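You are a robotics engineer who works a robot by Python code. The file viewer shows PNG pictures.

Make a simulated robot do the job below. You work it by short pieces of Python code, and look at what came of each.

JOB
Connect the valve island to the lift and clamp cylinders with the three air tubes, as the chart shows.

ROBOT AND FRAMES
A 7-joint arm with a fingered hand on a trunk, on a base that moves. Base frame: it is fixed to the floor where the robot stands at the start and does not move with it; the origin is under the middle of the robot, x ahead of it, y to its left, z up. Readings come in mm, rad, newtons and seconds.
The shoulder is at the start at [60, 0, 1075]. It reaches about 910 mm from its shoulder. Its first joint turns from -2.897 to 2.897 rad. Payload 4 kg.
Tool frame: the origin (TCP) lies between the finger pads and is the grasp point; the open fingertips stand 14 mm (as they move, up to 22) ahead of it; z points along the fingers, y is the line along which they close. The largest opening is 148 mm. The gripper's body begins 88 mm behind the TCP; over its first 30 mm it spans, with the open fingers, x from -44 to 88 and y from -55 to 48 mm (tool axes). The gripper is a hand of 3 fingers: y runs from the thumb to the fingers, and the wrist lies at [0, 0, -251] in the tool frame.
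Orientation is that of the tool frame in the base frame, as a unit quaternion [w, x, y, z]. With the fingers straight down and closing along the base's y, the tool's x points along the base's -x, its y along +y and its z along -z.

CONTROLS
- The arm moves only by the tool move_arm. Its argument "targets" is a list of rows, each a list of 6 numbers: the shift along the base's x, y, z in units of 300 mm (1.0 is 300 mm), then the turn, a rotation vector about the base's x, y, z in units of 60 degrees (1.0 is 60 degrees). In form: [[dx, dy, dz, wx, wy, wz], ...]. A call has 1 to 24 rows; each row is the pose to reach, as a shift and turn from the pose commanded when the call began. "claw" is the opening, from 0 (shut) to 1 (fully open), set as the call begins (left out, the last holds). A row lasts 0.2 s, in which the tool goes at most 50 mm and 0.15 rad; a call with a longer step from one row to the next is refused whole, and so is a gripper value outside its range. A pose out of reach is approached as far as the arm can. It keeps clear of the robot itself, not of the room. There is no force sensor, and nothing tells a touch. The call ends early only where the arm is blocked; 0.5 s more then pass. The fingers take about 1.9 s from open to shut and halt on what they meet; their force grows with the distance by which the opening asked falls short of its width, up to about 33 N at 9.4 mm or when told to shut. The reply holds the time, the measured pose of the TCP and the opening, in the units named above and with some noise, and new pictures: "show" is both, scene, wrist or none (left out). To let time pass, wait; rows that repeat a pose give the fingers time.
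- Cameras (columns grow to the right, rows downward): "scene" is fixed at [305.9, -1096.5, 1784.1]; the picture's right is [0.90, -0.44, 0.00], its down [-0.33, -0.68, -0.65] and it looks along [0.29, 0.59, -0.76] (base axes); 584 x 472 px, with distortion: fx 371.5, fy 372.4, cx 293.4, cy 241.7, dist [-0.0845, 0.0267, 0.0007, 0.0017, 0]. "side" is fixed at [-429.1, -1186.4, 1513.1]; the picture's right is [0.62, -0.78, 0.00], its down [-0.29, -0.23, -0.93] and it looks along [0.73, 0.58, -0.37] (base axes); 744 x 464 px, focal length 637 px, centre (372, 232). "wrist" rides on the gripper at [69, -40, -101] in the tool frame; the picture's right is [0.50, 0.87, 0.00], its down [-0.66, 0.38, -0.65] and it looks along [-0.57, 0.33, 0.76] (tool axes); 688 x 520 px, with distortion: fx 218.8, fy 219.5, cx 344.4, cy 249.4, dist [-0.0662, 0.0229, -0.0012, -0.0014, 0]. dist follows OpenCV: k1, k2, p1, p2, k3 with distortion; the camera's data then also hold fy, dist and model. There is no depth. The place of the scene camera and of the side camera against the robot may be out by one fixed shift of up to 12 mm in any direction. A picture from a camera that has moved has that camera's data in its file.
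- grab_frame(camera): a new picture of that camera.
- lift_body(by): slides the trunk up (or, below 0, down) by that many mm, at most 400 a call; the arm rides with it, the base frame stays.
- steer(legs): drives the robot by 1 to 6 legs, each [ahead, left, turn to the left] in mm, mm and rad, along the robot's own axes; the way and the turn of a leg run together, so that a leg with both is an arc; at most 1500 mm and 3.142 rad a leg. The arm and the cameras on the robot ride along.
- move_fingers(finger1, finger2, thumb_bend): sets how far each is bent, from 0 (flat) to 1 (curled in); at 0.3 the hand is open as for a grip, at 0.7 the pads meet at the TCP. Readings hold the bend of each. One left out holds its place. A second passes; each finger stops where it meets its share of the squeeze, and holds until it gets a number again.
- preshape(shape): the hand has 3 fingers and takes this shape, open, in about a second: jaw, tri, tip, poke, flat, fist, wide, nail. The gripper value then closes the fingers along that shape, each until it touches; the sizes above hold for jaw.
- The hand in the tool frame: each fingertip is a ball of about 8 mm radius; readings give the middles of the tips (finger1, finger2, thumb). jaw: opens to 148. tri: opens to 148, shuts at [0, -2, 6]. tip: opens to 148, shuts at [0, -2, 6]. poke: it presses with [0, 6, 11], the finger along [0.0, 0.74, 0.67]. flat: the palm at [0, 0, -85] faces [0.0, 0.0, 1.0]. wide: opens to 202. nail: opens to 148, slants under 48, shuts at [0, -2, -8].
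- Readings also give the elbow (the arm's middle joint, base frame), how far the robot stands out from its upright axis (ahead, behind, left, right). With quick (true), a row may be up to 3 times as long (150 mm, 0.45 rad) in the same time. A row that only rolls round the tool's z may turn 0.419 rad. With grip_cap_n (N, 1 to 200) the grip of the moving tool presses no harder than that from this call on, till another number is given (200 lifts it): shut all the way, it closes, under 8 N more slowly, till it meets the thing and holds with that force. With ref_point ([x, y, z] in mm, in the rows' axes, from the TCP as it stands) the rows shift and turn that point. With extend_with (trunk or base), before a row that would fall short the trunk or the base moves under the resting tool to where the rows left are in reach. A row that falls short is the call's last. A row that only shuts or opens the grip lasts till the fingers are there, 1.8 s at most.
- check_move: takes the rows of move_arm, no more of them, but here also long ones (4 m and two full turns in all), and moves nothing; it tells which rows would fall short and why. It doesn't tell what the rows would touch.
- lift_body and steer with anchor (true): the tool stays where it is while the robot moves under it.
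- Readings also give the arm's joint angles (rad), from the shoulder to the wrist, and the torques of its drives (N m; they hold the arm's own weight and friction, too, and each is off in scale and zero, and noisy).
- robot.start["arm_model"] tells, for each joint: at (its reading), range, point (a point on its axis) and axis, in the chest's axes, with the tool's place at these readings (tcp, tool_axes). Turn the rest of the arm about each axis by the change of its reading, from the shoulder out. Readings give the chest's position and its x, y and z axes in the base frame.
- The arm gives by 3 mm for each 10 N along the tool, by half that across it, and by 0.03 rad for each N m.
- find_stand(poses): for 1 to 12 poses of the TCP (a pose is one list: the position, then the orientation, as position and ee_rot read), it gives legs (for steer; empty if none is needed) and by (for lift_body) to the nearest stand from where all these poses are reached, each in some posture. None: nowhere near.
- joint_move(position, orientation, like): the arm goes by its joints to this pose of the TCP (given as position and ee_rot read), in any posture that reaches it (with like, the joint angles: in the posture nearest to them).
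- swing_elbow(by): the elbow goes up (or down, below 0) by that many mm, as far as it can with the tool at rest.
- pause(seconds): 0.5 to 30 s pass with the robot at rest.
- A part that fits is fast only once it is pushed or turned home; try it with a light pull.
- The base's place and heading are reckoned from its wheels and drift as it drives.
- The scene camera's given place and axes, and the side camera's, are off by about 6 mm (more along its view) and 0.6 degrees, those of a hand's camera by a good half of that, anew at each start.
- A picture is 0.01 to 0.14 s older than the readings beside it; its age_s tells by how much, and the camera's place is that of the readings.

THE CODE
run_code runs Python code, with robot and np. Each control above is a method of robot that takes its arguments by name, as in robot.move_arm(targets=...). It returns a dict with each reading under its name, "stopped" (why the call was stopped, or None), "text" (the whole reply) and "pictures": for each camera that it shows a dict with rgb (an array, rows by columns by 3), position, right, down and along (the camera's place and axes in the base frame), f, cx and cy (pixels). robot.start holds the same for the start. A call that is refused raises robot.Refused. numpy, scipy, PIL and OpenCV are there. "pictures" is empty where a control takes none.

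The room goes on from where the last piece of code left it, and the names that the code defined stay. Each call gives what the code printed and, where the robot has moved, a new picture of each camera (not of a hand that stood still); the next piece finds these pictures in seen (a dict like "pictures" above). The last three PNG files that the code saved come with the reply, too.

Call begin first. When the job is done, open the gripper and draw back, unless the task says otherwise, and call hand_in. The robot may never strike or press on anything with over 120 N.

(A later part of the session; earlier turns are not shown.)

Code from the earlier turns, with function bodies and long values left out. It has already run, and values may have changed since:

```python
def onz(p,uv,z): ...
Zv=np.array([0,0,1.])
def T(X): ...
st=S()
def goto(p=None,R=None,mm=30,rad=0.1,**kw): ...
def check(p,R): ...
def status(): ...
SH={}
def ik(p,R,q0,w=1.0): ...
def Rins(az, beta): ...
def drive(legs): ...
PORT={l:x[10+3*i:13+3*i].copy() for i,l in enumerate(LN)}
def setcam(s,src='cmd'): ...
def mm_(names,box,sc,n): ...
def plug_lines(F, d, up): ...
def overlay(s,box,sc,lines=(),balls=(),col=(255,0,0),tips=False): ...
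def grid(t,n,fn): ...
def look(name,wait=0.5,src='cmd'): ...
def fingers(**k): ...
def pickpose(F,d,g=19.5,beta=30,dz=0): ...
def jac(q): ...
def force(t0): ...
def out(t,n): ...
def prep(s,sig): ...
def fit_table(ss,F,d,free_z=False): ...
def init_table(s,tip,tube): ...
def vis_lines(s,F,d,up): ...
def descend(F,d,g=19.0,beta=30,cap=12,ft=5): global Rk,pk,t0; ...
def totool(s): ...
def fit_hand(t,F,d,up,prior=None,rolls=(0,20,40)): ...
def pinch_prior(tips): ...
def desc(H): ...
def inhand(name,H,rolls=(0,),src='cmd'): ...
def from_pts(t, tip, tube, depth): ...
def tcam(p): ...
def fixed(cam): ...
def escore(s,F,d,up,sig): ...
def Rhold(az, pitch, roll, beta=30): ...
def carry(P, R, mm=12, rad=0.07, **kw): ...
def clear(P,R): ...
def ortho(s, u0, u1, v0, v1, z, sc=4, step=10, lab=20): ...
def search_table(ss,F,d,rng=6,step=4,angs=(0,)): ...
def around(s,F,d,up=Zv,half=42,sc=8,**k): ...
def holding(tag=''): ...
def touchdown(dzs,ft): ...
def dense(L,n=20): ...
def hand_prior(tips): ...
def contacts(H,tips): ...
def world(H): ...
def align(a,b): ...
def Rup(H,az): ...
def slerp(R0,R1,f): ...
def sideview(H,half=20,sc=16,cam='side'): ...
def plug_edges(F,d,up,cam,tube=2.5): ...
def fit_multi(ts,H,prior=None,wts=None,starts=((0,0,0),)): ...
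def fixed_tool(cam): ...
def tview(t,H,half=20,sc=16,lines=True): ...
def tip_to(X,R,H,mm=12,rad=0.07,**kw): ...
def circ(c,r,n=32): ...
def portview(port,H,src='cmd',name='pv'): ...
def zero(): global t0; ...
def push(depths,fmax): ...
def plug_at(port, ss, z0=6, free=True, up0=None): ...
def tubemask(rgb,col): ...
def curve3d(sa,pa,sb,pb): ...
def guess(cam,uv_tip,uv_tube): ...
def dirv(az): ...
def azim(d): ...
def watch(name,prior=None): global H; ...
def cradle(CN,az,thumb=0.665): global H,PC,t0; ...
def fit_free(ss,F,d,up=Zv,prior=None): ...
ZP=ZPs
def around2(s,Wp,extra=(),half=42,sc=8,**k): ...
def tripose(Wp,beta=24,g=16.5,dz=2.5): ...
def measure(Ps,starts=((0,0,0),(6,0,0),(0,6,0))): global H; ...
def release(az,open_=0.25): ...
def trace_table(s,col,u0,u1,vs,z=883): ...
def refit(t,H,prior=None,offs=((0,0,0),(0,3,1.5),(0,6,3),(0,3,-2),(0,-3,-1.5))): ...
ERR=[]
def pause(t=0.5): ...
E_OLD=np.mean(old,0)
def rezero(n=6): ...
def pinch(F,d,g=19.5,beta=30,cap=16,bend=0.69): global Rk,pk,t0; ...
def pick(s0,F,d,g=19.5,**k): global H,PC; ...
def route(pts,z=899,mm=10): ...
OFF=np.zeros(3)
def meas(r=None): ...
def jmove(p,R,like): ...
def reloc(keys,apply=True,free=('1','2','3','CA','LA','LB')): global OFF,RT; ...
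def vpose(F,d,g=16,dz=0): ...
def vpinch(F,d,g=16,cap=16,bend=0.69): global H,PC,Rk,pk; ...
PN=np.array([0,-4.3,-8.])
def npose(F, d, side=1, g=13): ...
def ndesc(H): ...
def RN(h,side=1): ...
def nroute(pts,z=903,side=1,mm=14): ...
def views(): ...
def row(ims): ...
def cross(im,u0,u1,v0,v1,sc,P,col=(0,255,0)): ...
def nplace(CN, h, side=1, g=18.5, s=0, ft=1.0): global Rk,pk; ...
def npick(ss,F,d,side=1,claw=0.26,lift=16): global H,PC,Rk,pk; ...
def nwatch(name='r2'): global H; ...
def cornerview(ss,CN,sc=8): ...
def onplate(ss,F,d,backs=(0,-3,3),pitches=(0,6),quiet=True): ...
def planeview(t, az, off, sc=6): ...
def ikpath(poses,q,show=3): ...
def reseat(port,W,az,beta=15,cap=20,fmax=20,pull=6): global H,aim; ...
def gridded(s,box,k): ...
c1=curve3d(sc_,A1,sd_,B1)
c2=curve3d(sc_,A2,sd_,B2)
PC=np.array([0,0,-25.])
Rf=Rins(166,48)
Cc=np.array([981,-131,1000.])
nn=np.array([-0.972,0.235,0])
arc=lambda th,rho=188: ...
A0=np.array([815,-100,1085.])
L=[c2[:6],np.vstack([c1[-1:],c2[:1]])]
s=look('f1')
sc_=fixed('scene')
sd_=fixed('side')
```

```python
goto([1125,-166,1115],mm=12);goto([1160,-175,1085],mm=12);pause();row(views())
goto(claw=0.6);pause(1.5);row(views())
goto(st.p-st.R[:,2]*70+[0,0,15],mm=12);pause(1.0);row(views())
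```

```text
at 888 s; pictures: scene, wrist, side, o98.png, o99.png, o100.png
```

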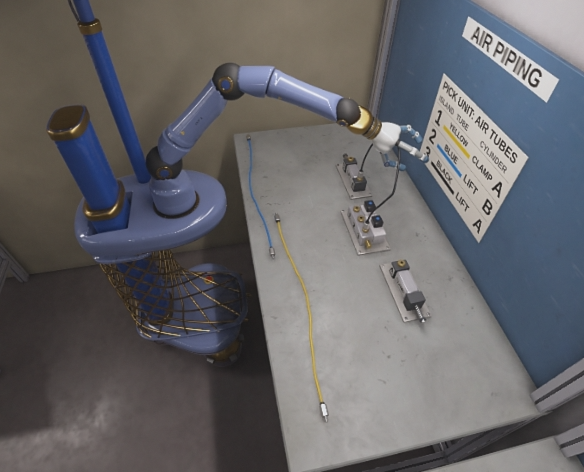

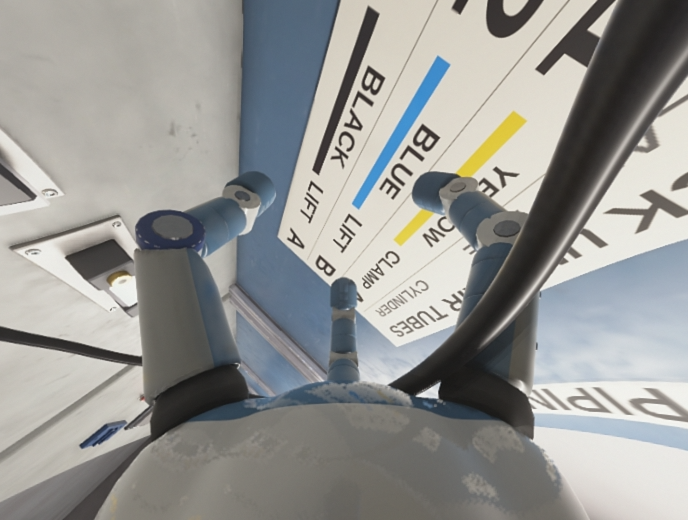

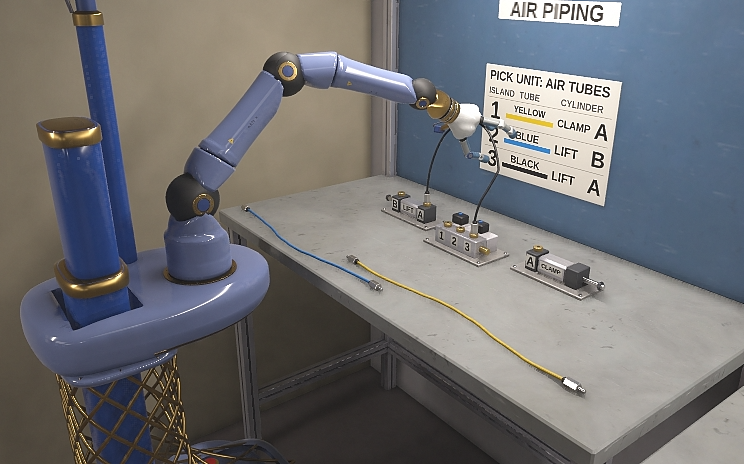

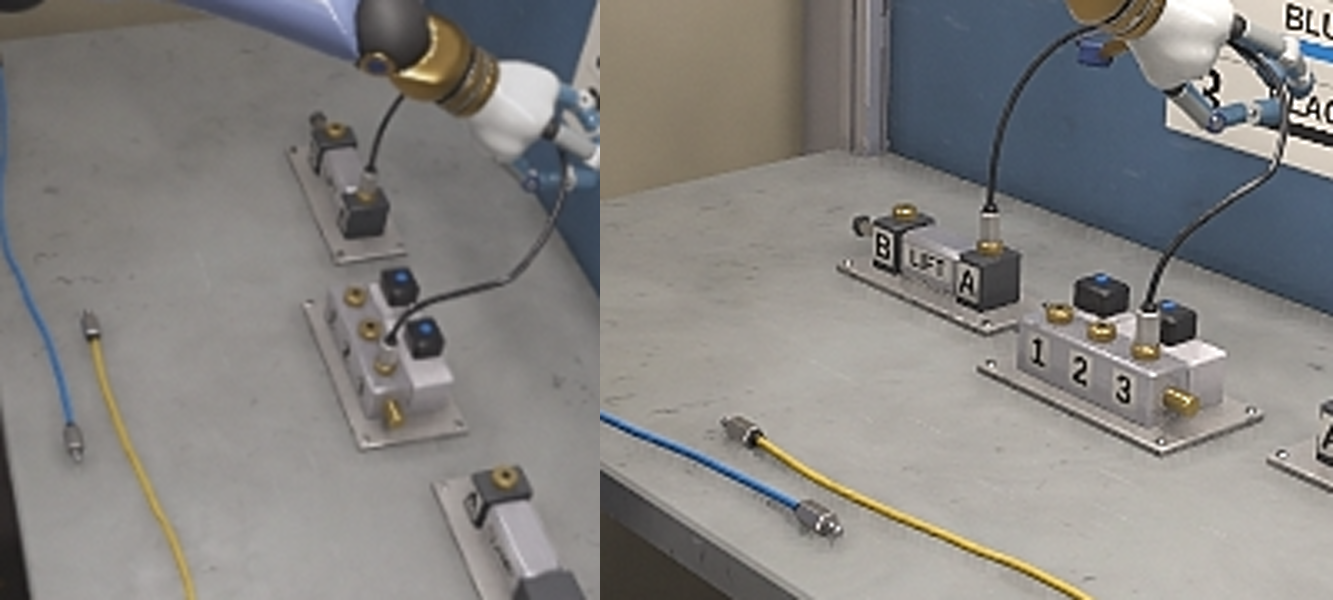

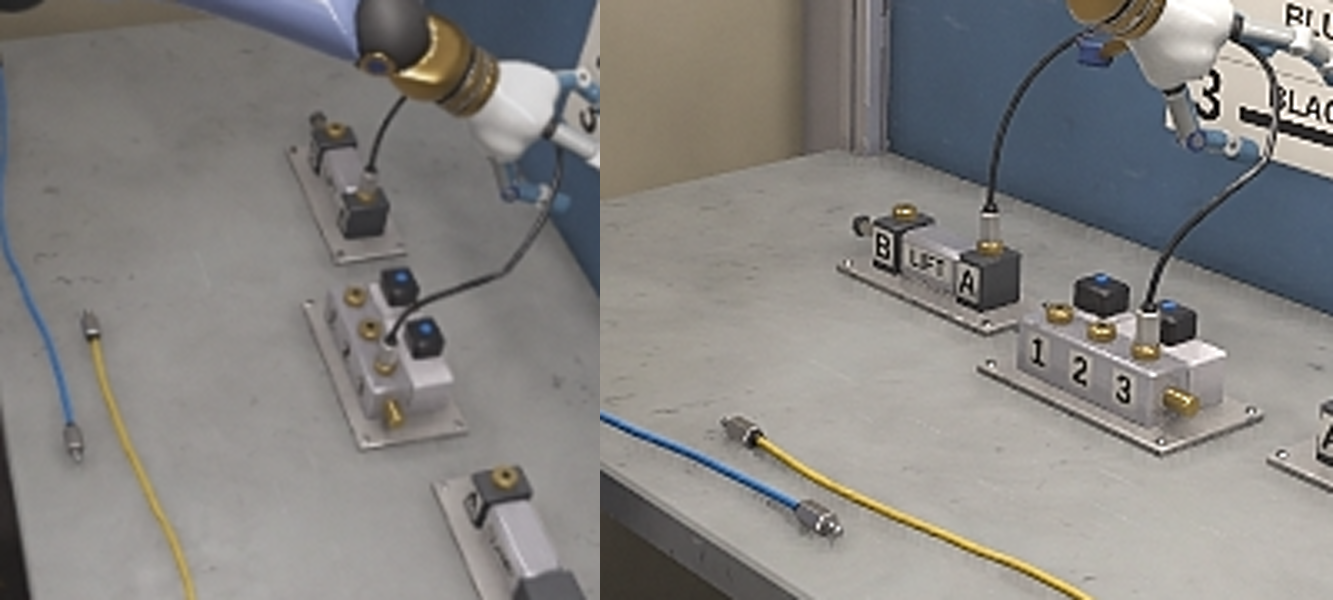

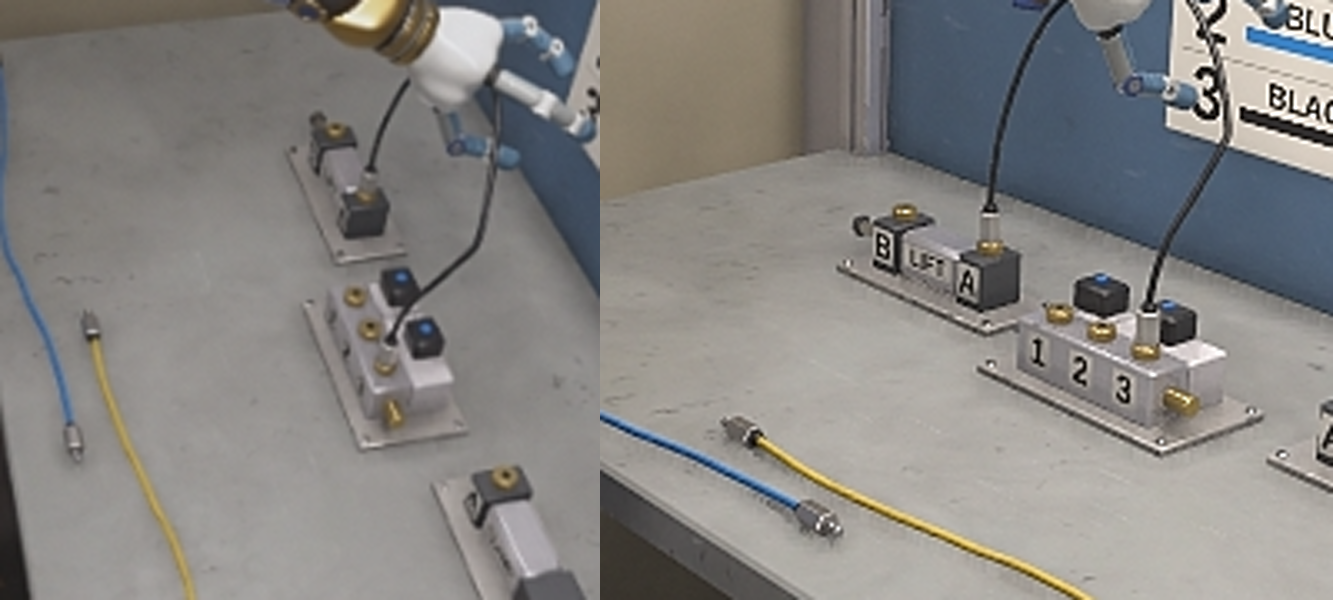

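```python
PC=np.array([0,5,-70.])
for th in (100,85,70): carry(arc(th,182),Rins(166,55),mm=15)
s=look('f2');row(views())
PC=np.array([0,5,-45.]);carry(arc(55,185),Rins(166,50),mm=15)
PC=np.array([0,5,-10.]);carry(arc(40,188),Rins(166,48),mm=15);s=look('f3');row(views())
```

```text
at 896 s; pictures: scene, wrist, side, o101.png, o102.png
```

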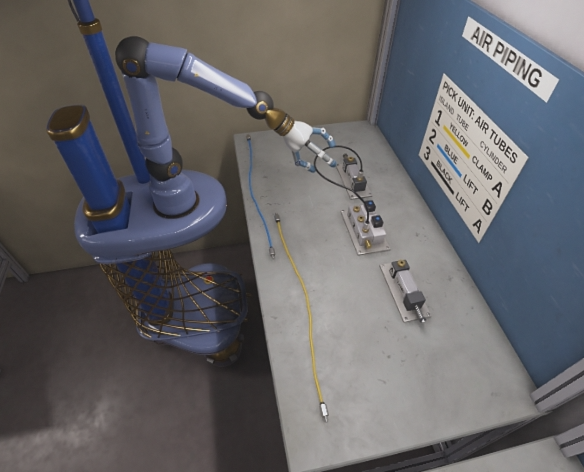

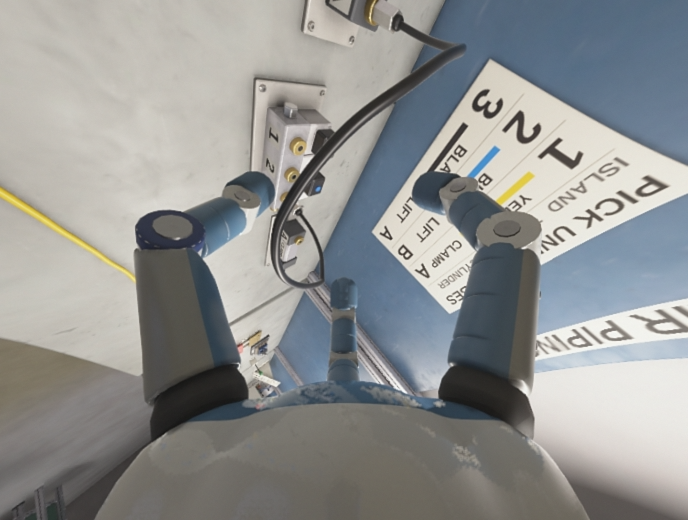

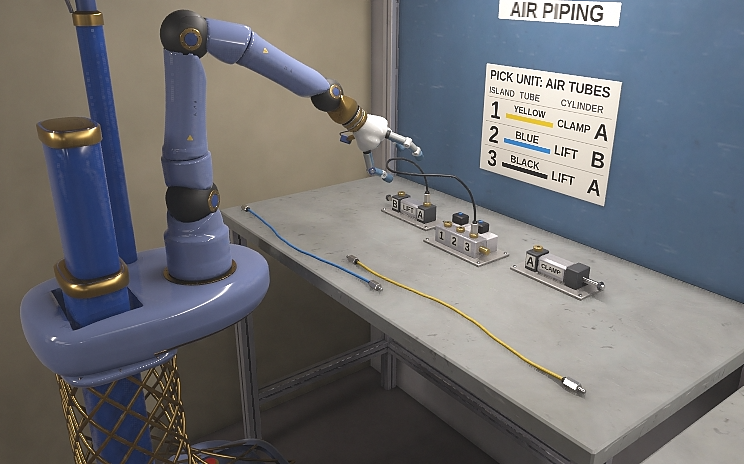

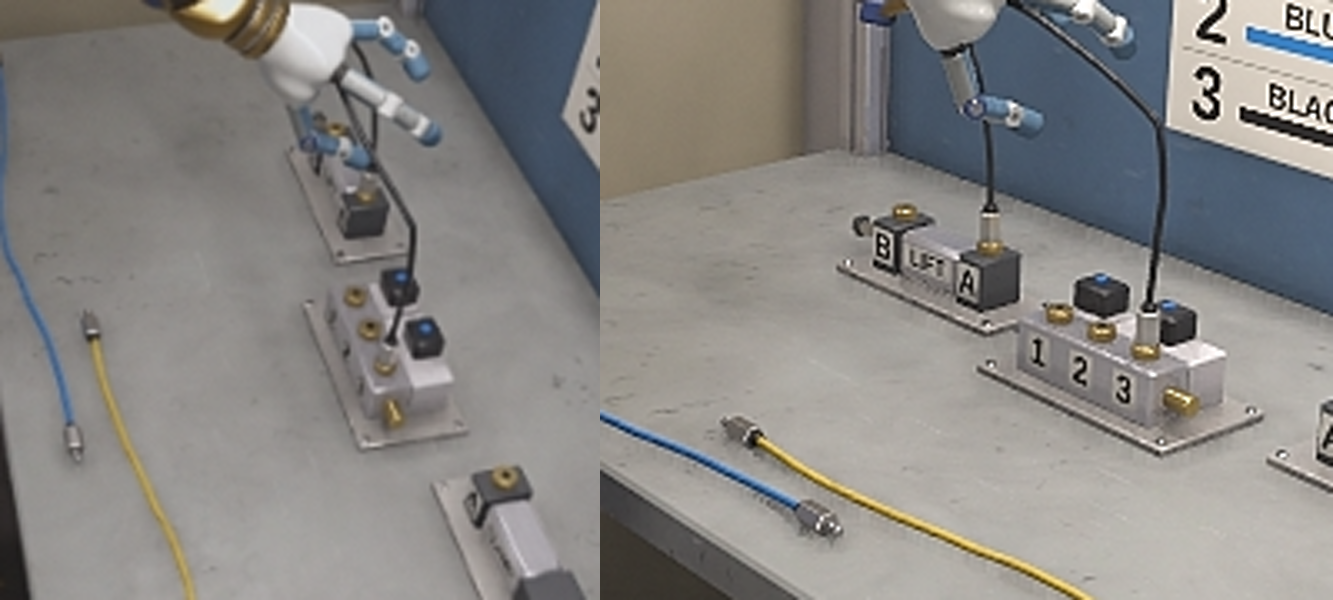

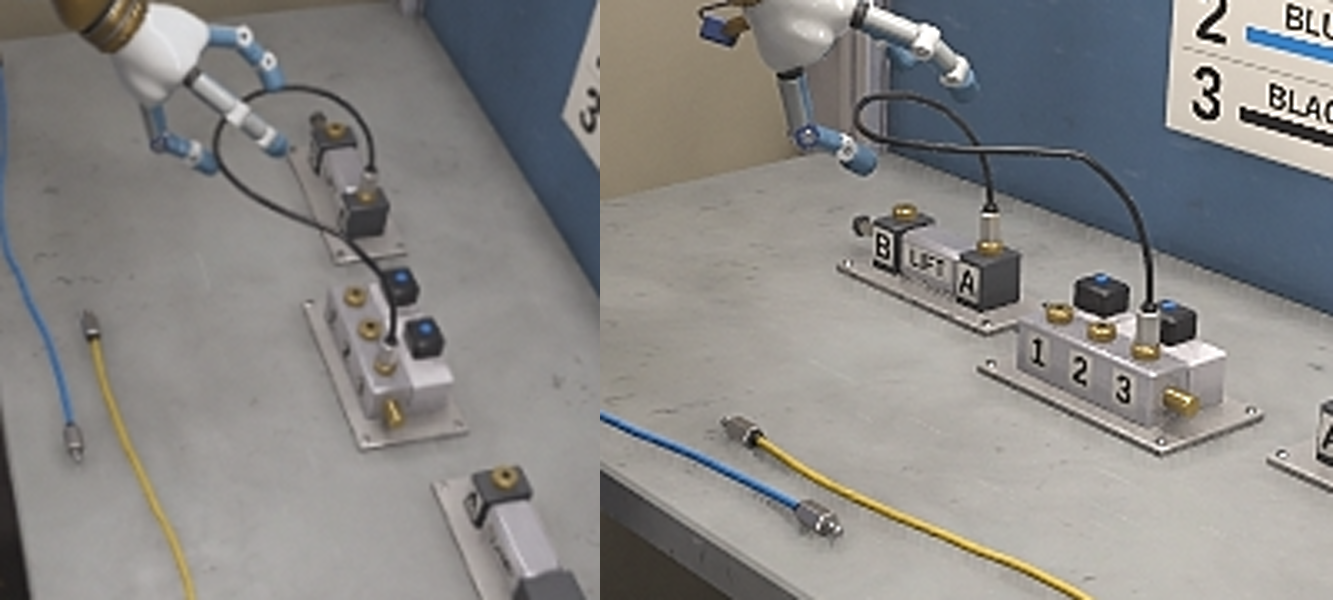

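```python
goto(st.p-st.R[:,2]*55,mm=15)
goto([740,-20,1120],Rins(175,15),mm=25,claw=0.35)
goto([730,-20,1000],Rins(190,10),mm=25);status()
print(st.r['robot x, y, heading'])
print({k:v for k,v in st.r.items() if k not in('pictures','text')}.keys())
print(OFF,E_OLD)
row(views())
```

```text
t 900.2 p [ 728.8  -20.1 1002.9] err [-1.2 -0.1  2.9] rot err deg [-0.02 -0.08 -0.28] 
 q [-0.958, 0.087, -1.129, 2.176, 0.194, 0.771, -0.464] elbow [ 412.   34. 1414.] 
 open 51.9 [0.56, 0.56, 0.56] [[28.3, 17.2, 5.3], [-28.6, 17.6, 6.3], [-0.9, -32.7, 6.4]]
[293.6, -61.4, -0.265]
dict_keys(['stopped', 'time_s', 'position', 'ee_rot', 'opening', 'shape', 'bend', 'fingertips', 'joint angles', 'joint torques', 'elbow', "joints allow a turn about the tool's z of", 'trunk travel left (down, up)', 'robot x, y, heading', 'stands out', 'chest position', 'chest axes'])
[-0.34441416  0.20238896 -0.3272248 ] [ 0.00404887  0.94280781  0.22854244 -0.00509607  0.02455763  0.03004969]
at 900 s; pictures: scene, wrist, side, o103.png
```

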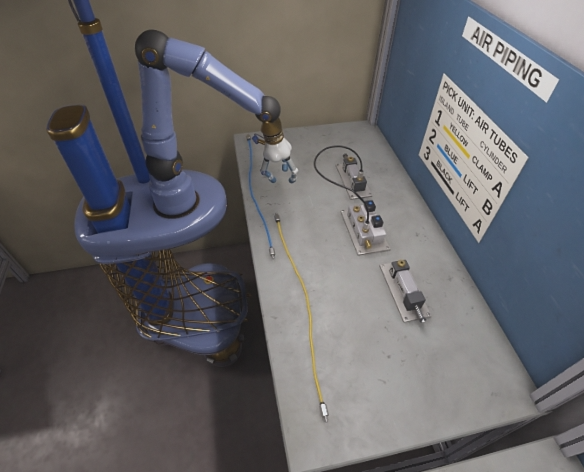

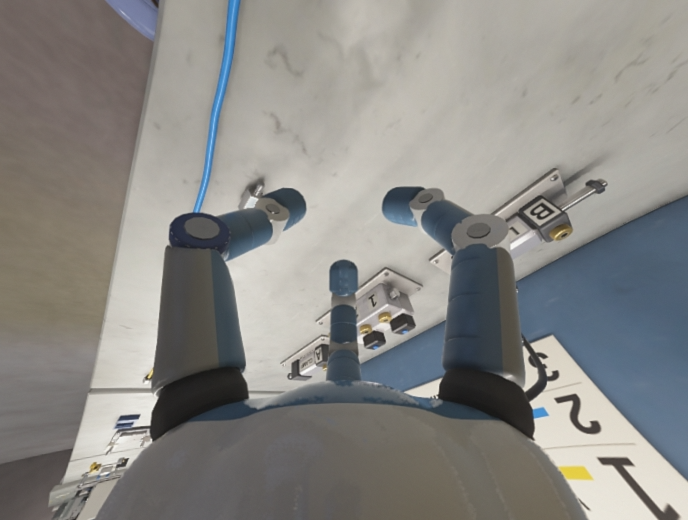

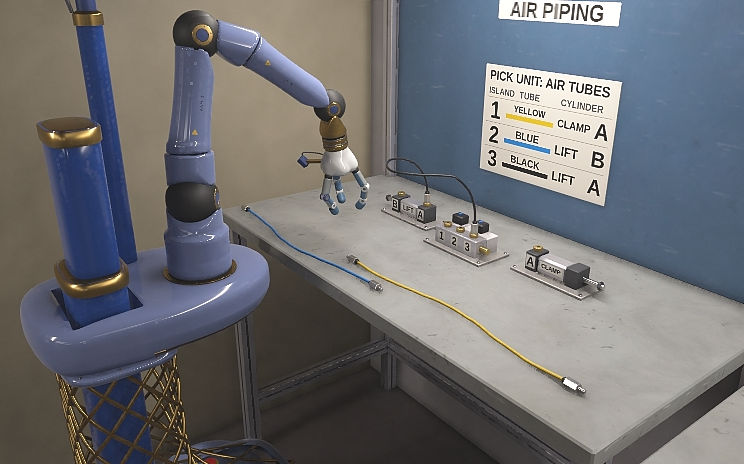

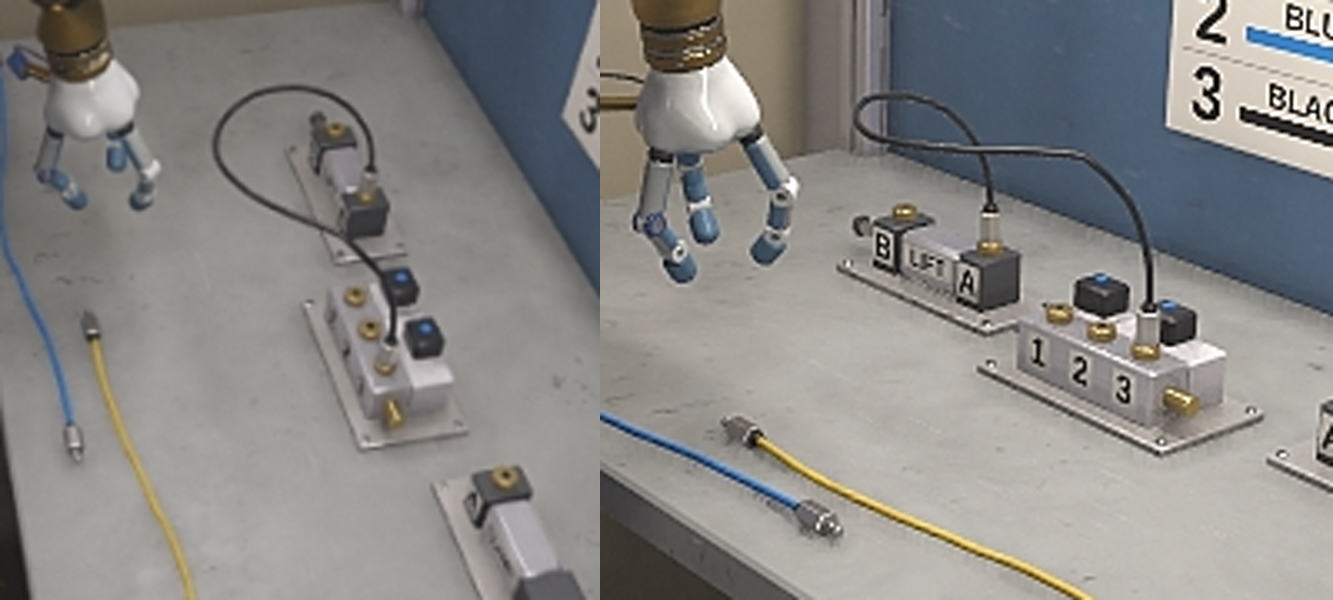

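```python
drive([[0,-178,0]]);print(T(st.r['chest position']).round(1),st.r['trunk travel left (down, up)'])
jmove([770,-330,985],Rins(190,20),[-0.4,0.3,0,1.9,0,0.8,-0.8]);status()
goto([880,-300,975],Rins(200,35),mm=25);pause();pause();rezero(2);look('l1')
goto([950,-385,985],Rins(180,20),mm=25);look('l2')
goto([975,-440,985],Rins(230,15),mm=25);look('l3')
print(np.round(ERR[-3:],2))
x=reloc(['l1','l2','l3'],apply=False,free=('1','2','CA'))
row([overlay(SH[k],(144,60,544,460),1.5,[circ(PORT[p],4) for p in('1','2','CA')]) for k in ('l1','l2','l3')])
```

```text
None [249.2, -234.7, -0.269]
[ 299.  -165.1 1078.3] [-514.0, 76.0]
t 904.1 p [ 769.2 -329.1  985.3] err [-0.8  1.9  0.5] rot err deg [ 0.11 -0.12  0.17] 
 q [0.042, 0.227, -0.517, 2.07, 0.559, 0.679, -1.119] elbow [ 465. -187. 1401.] 
 open 51.9 [0.56, 0.56, 0.56] [[28.3, 17.2, 5.3], [-28.6, 17.6, 6.3], [-0.9, -32.7, 6.4]]
rezero [ 0.43 -0.18 -0.26  0.18  0.1   0.11]
STOPPED None
time_s: 912.3
position: [828.9, -668.5, 984.7]
ee_rot: [0.069, 0.492, 0.86, 0.115]
opening: 51.9
shape: tri
bend: [0.56, 0.56, 0.56]
fingertips: [[28.3, 17.2, 5.3], [-28.6, 17.6, 6.3], [-0.9, -32.7, 6.4]]
joint angles: [0.485, 1.288, -0.347, 0.133, 0.599, 1.653, -1.295]
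joint torques: [-0.3, -22.56, 0.77, -6.14, 0.08, 0.02, 0.01]
elbow: [540.0, -487.2, 1139.2]
out of reach, approached as far as the arm can: row 9 (row 9: the arm is stretched; short by 6.0 mm and 0.087 rad)
joints allow a turn about the tool's z of: [4.363, -1.571]
trunk travel left (down, up): [-514.0, 76.0]
robot x, y, heading: [249.3, -234.3, -0.269]
stands out: [736.0, 323.0, 324.0, 372.0]
chest position: [247.3, -234.1, 1080.8]
chest axes: [[0.9655, -0.2603, -0.0001], [0.2603, 0.9655, 0.0], [0.0001, -0.0001, 1.0]]
Traceback (most recent call last):
  File "code119", line 5, in <module>
    goto([975,-440,985],Rins(230,15),mm=25);look('l3')
    ~~~~^^^^^^^^^^^^^^^^^^^^^^^^^^^^^^^^^^^
  File "code5", line 29, in goto
    return follow(interp(st.p,st.R,p,R,mm,rad),**kw)
  File "code9", line 15, in follow
    print('STOPPED',r['stopped']); print(r['text']); st.p,st.R=meas(r); raise RuntimeError('stopped')
                                                                        ^^^^^^^^^^^^^^^^^^^^^^^^^^^^^
RuntimeError: stopped
at 912 s; pictures: scene, wrist, side
```

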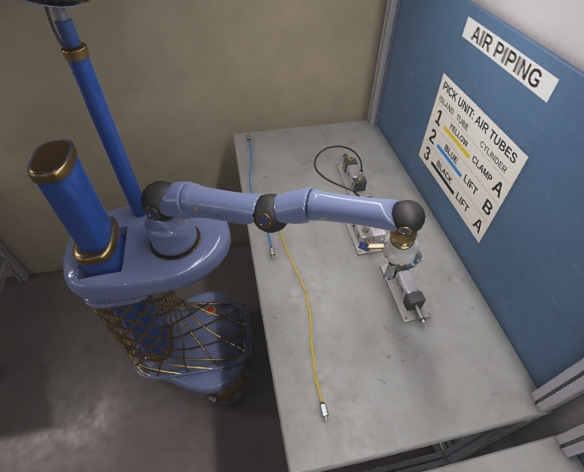

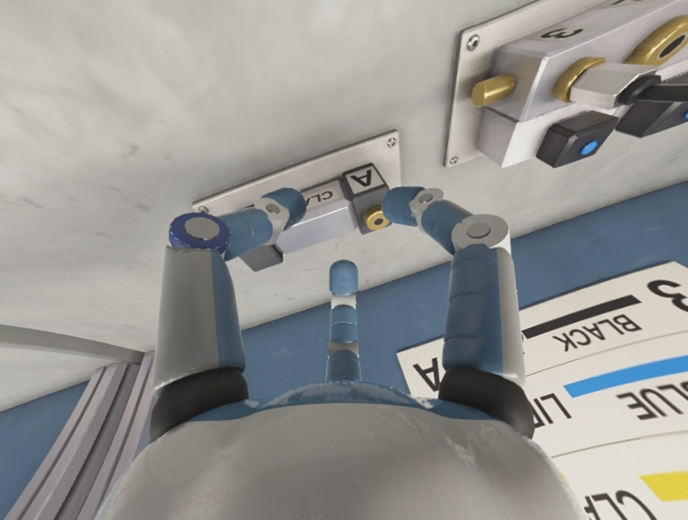

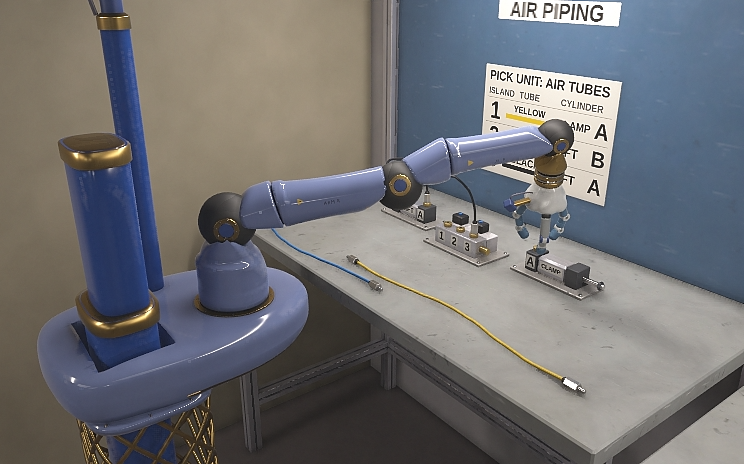

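```python
goto([920,-390,1000],Rins(190,20),mm=20)
jmove([900,-370,990],Rins(190,25),[-0.3,0.6,0,1.5,0,0.8,-0.8]);status()
goto([930,-385,985],Rins(180,22),mm=25);pause();pause();pause();rezero(3);look('l2')
goto([965,-370,985],Rins(150,25),mm=25);look('l3')
goto([880,-310,975],Rins(210,35),mm=25);look('l1')
print(np.round(ERR[-3:],2))
x=reloc(['l1','l2','l3'],apply=False,free=('1','2','CA'))
row([overlay(SH[k],(144,60,544,460),1.5,[circ(PORT[p],4) for p in('1','2','CA')]) for k in ('l1','l2','l3')])
```

```text
t 915.2 p [ 900.  -369.8  990.7] err [-0.   1.2  0.9] rot err deg [-0.13 -0.23 -0.34] 
 q [0.297, 0.517, -0.241, 1.613, 0.576, 0.745, -1.033] elbow [ 546. -227. 1353.] 
 open 51.9 [0.56, 0.56, 0.56] [[28.3, 17.2, 5.3], [-28.6, 17.6, 6.3], [-0.9, -32.7, 6.4]]
rezero [ 0.02  0.41  1.31 -0.11  0.09 -0.01]
[[ 0.    0.94  0.26 -0.01  0.02  0.03]
 [ 0.4   0.8  -0.03  0.32 -0.05 -0.04]
 [ 0.23  1.39 -0.63  0.18  0.15  0.08]]
[('l3', 'CA')]
shift [ 0.87  3.42  0.   -0.  ] res [0. 0.]
at 924 s; pictures: scene, wrist, side, o104.png
```

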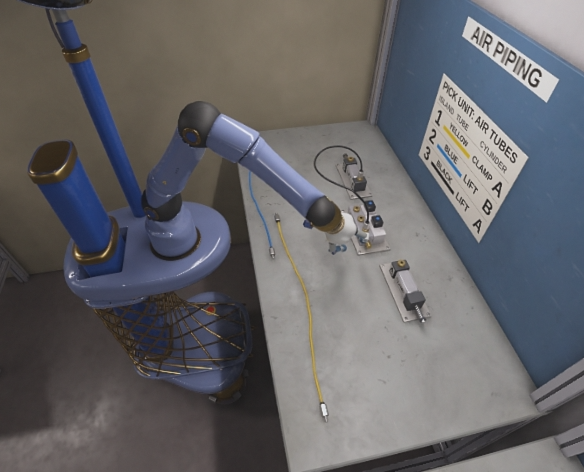

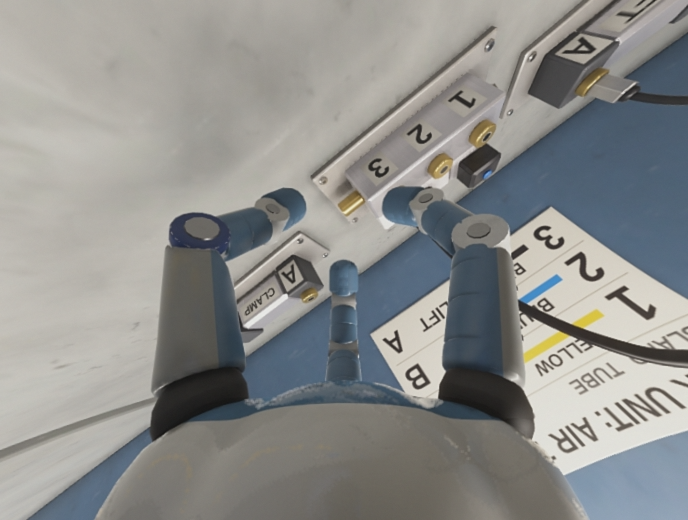

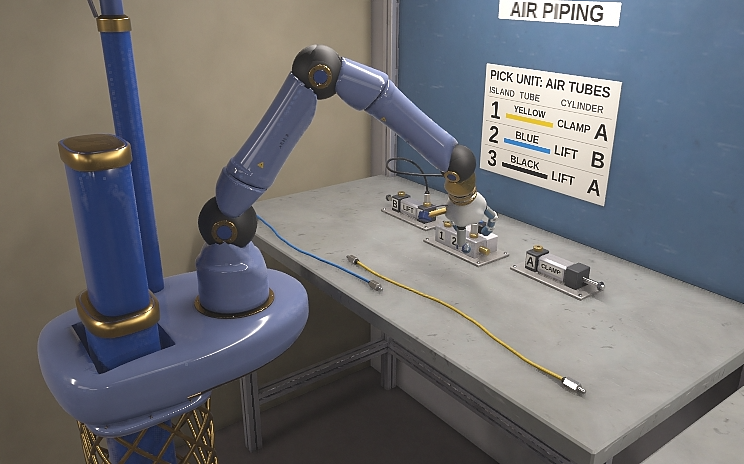

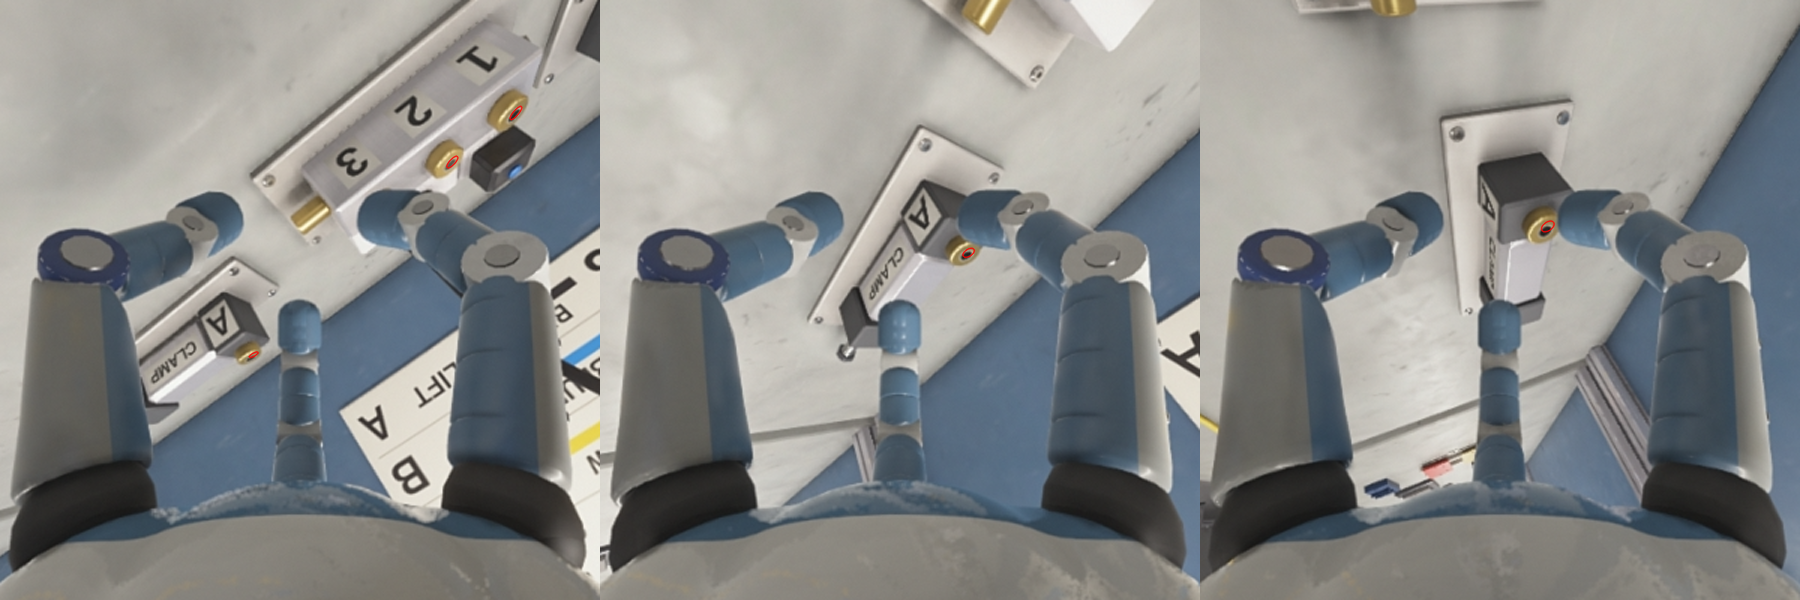

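```python
goto([930,-380,995],Rins(170,28),mm=25)
goto([1005,-420,1000],Rins(150,25),mm=25);look('l4')
goto([985,-450,990],Rins(125,25),mm=25);look('l5')
goto([930,-400,1000],Rins(140,20),mm=25)
goto([885,-335,950],Rins(140,10),mm=25);look('l6')
x=reloc(['l1','l2','l3','l4','l5','l6'],apply=True,free=('1','2','CA'))
CN=np.array([916,-305.5])
row([ortho(SH['l6'],890,985,-340,-250,887.7,7),ortho(SH['l1'],890,985,-340,-250,887.7,7),ortho(SH['l6'],890,985,-340,-250,910,7)])
```

```text
[('l3', 'CA'), ('l4', 'CA')]
shift [ 1.49  2.64 -0.21  0.  ] res [-0.4 -0.3  0.2  0.1]
at 933 s; pictures: scene, wrist, side, o105.png
```

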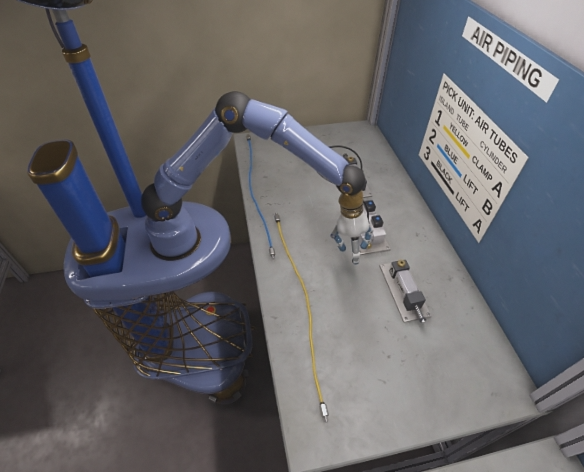

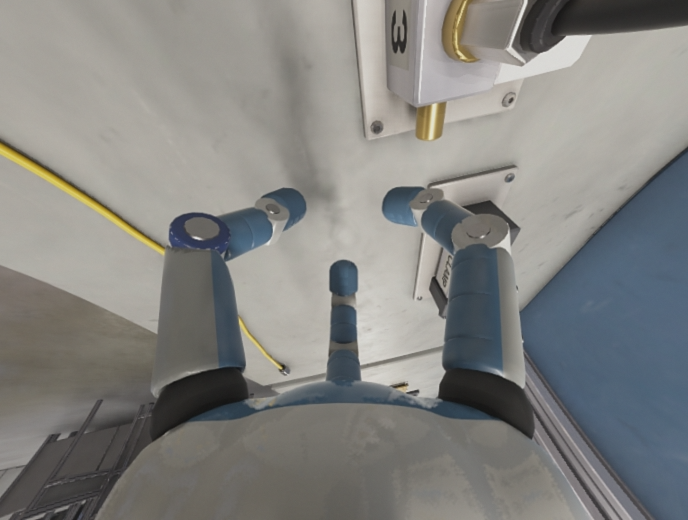

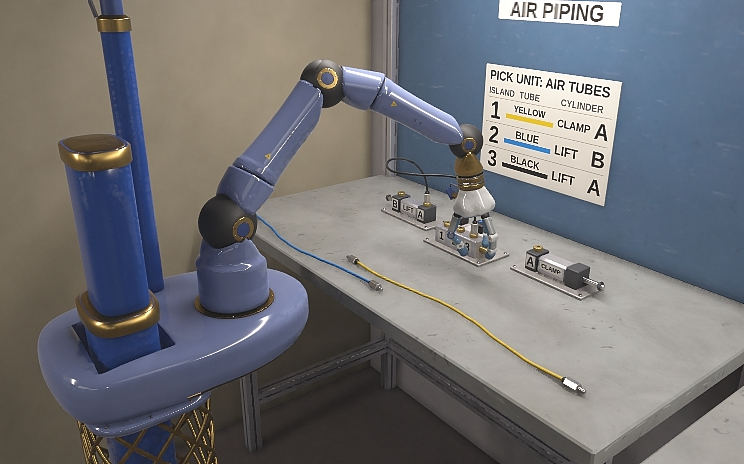

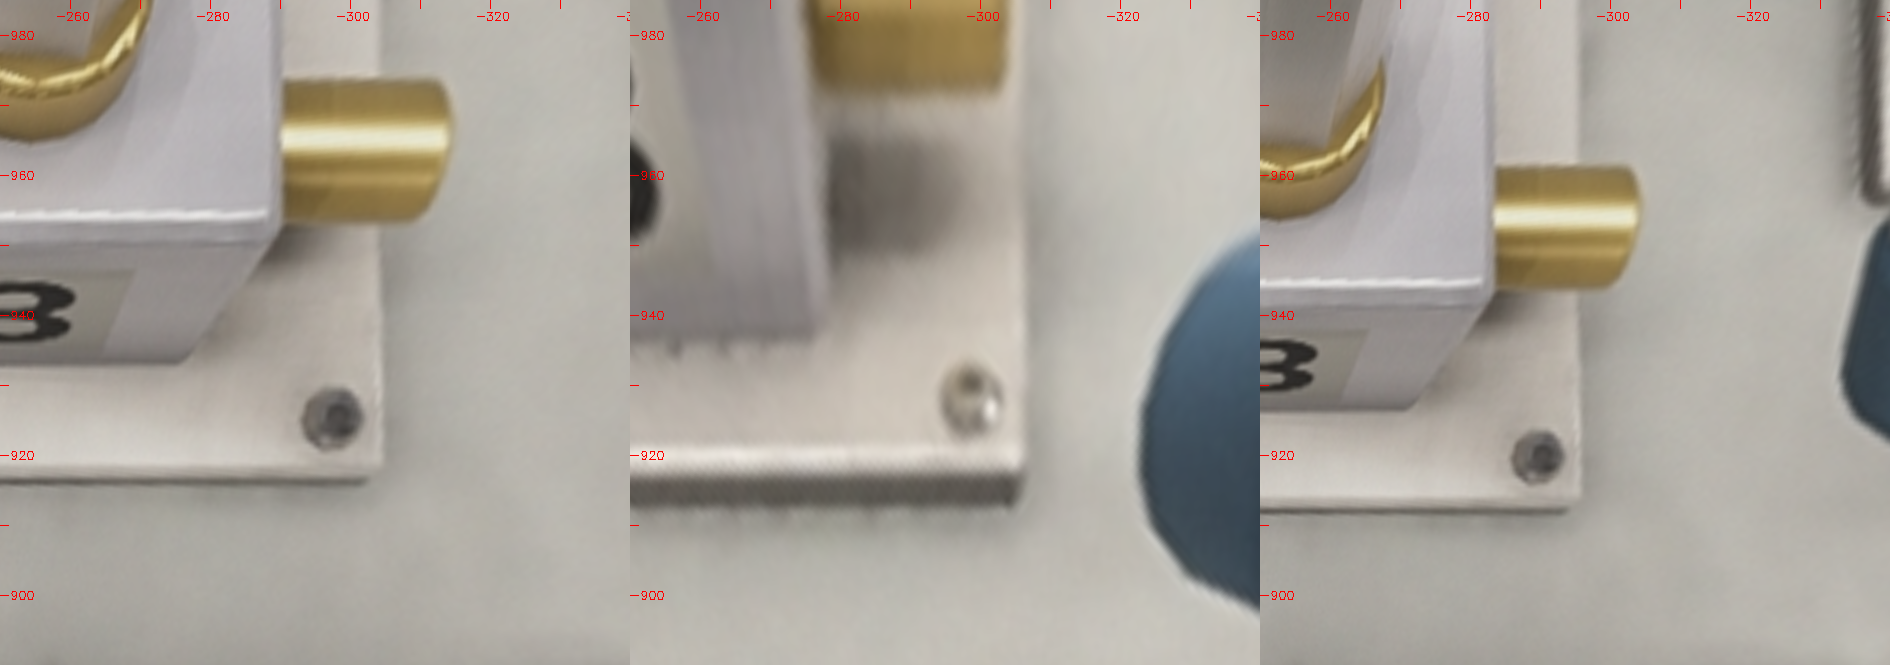

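```python
CN=np.array([917,-304.7])
goto([790,-300,985],Rins(180,5),mm=25);st.r=robot.preshape(shape='nail');goto(claw=0.3)
q,e=ik(np.array([700,-115,960.]),Rins(0,0),np.array([-0.3,0.3,0.5,2.0,-0.3,0.9,-2.7]));print(q.round(2),e)
q2,e=ik(np.array([915,-299,890.]),Rins(329,0),np.array([-0.5,0.8,0.5,1.3,-0.4,1.1,-2.5]));print(q2.round(2),e)
goto([720,-200,975],Rins(250,0),mm=25,rad=0.14);goto([705,-140,965],Rins(320,0),mm=25,rad=0.14);status()
s0=look('y0');row([ortho(s0,600,780,-260,-40,887,4)])
```

```text
[ 0.27  0.16  0.45  2.18 -0.09  0.82 -2.91] 0.005110611095671528
[ 0.49  0.89  0.44  1.26 -0.39  1.07 -2.61] 0.0031140303544298672
t 942.6 p [ 705.4 -139.2  963.7] err [ 0.4  0.8 -1.3] rot err deg [-0.06  0.1   0.24] 
 q [-0.093, 0.14, -0.031, 2.173, 0.003, 0.834, -2.395] elbow [ 443. -157. 1405.] 
 open 46.7 [0.62, 0.62, 0.51] [[26.0, 15.5, -7.9], [-25.9, 14.6, -8.7], [-0.8, -30.0, -8.5]]
at 943 s; pictures: scene, wrist, side, o106.png
```

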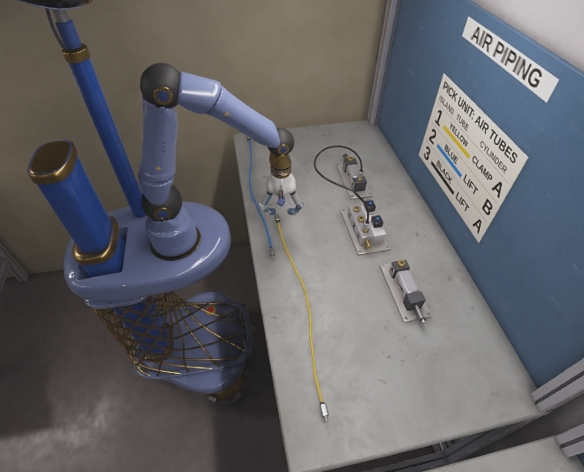

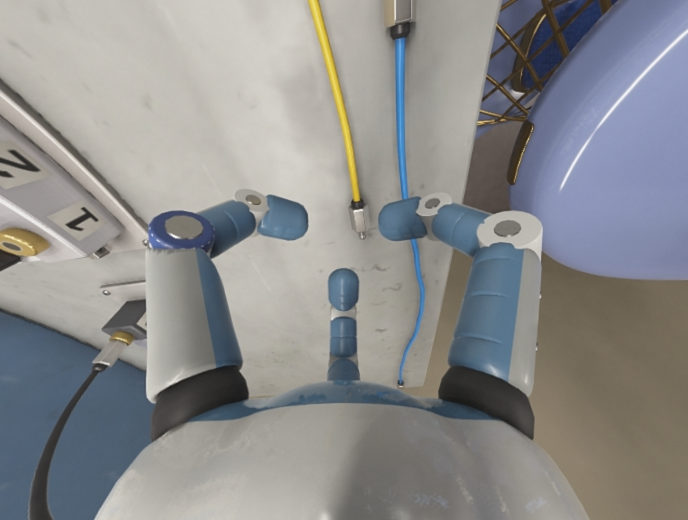

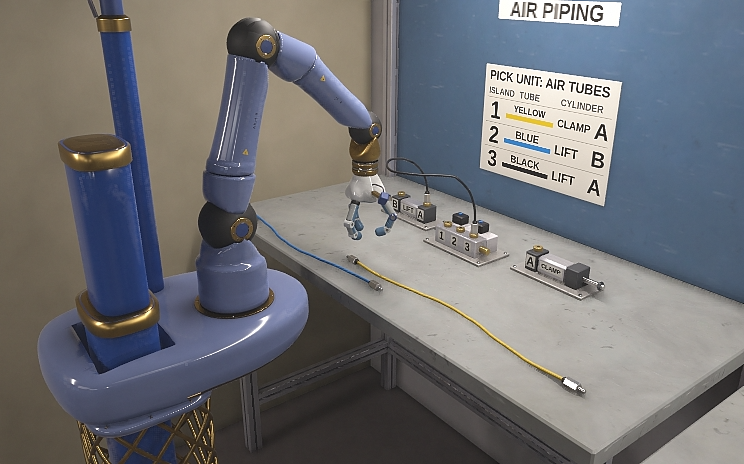

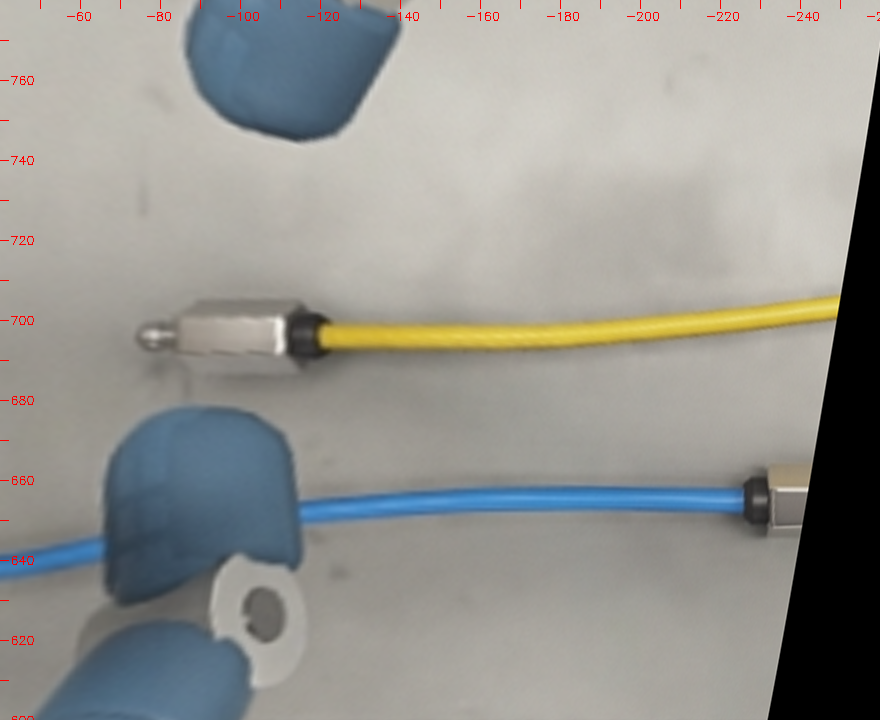

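```python
YAW=[0]
def npose(F,d,side=1,g=13):
    R=Rins(azim(d)+YAW[0]+90*side+180,0);return F-d*g-R@PN+[0,0,0.3],R
YAW[0]=-8
F,d=search_table([s0],np.array([696,-89,ZP]),dirv(90),rng=4,angs=(-5,0,5))
ims=npick([s0],F,d,side=1,claw=0.26);status()
row(ims)
```

```text
score 9.8 [696.7 -90.8 887.7] az 88.6
score 8.4 [696.6 -90.9 887.7] az 89.0
1 [-0.   0.1  0.2]; 0 [-0.2  0.6  2.5]; 
[0.  0.2 2.4] [[14.1, 8.7, -9.2], [-14.8, 9.0, -8.2], [0.7, -21.0, -8.8]] 22.2
6.9 F [-12.2  -4.2  -8. ] d [-0.988  0.153 -0.039] up [ 0.07  0.2  -0.98] 21.8 [[13.7, 8.2, -9.3], [-14.8, 9.0, -8.2], [-0.2, -20.1, -8.4]]
t 954.3 p [ 692.9 -102.3  894.5] err [ 0.7  0.9 -1.5] rot err deg [ 0.07  0.25 -0.15] 
 q [-0.143, 0.271, 0.031, 2.272, -0.012, 0.604, -2.803] elbow [ 483. -144. 1396.] 
 open 21.8 [0.71, 0.71, 0.56] [[13.7, 8.2, -9.3], [-14.8, 9.0, -8.2], [-0.2, -20.1, -8.4]]
at 954 s; pictures: scene, wrist, side, o107.png
```

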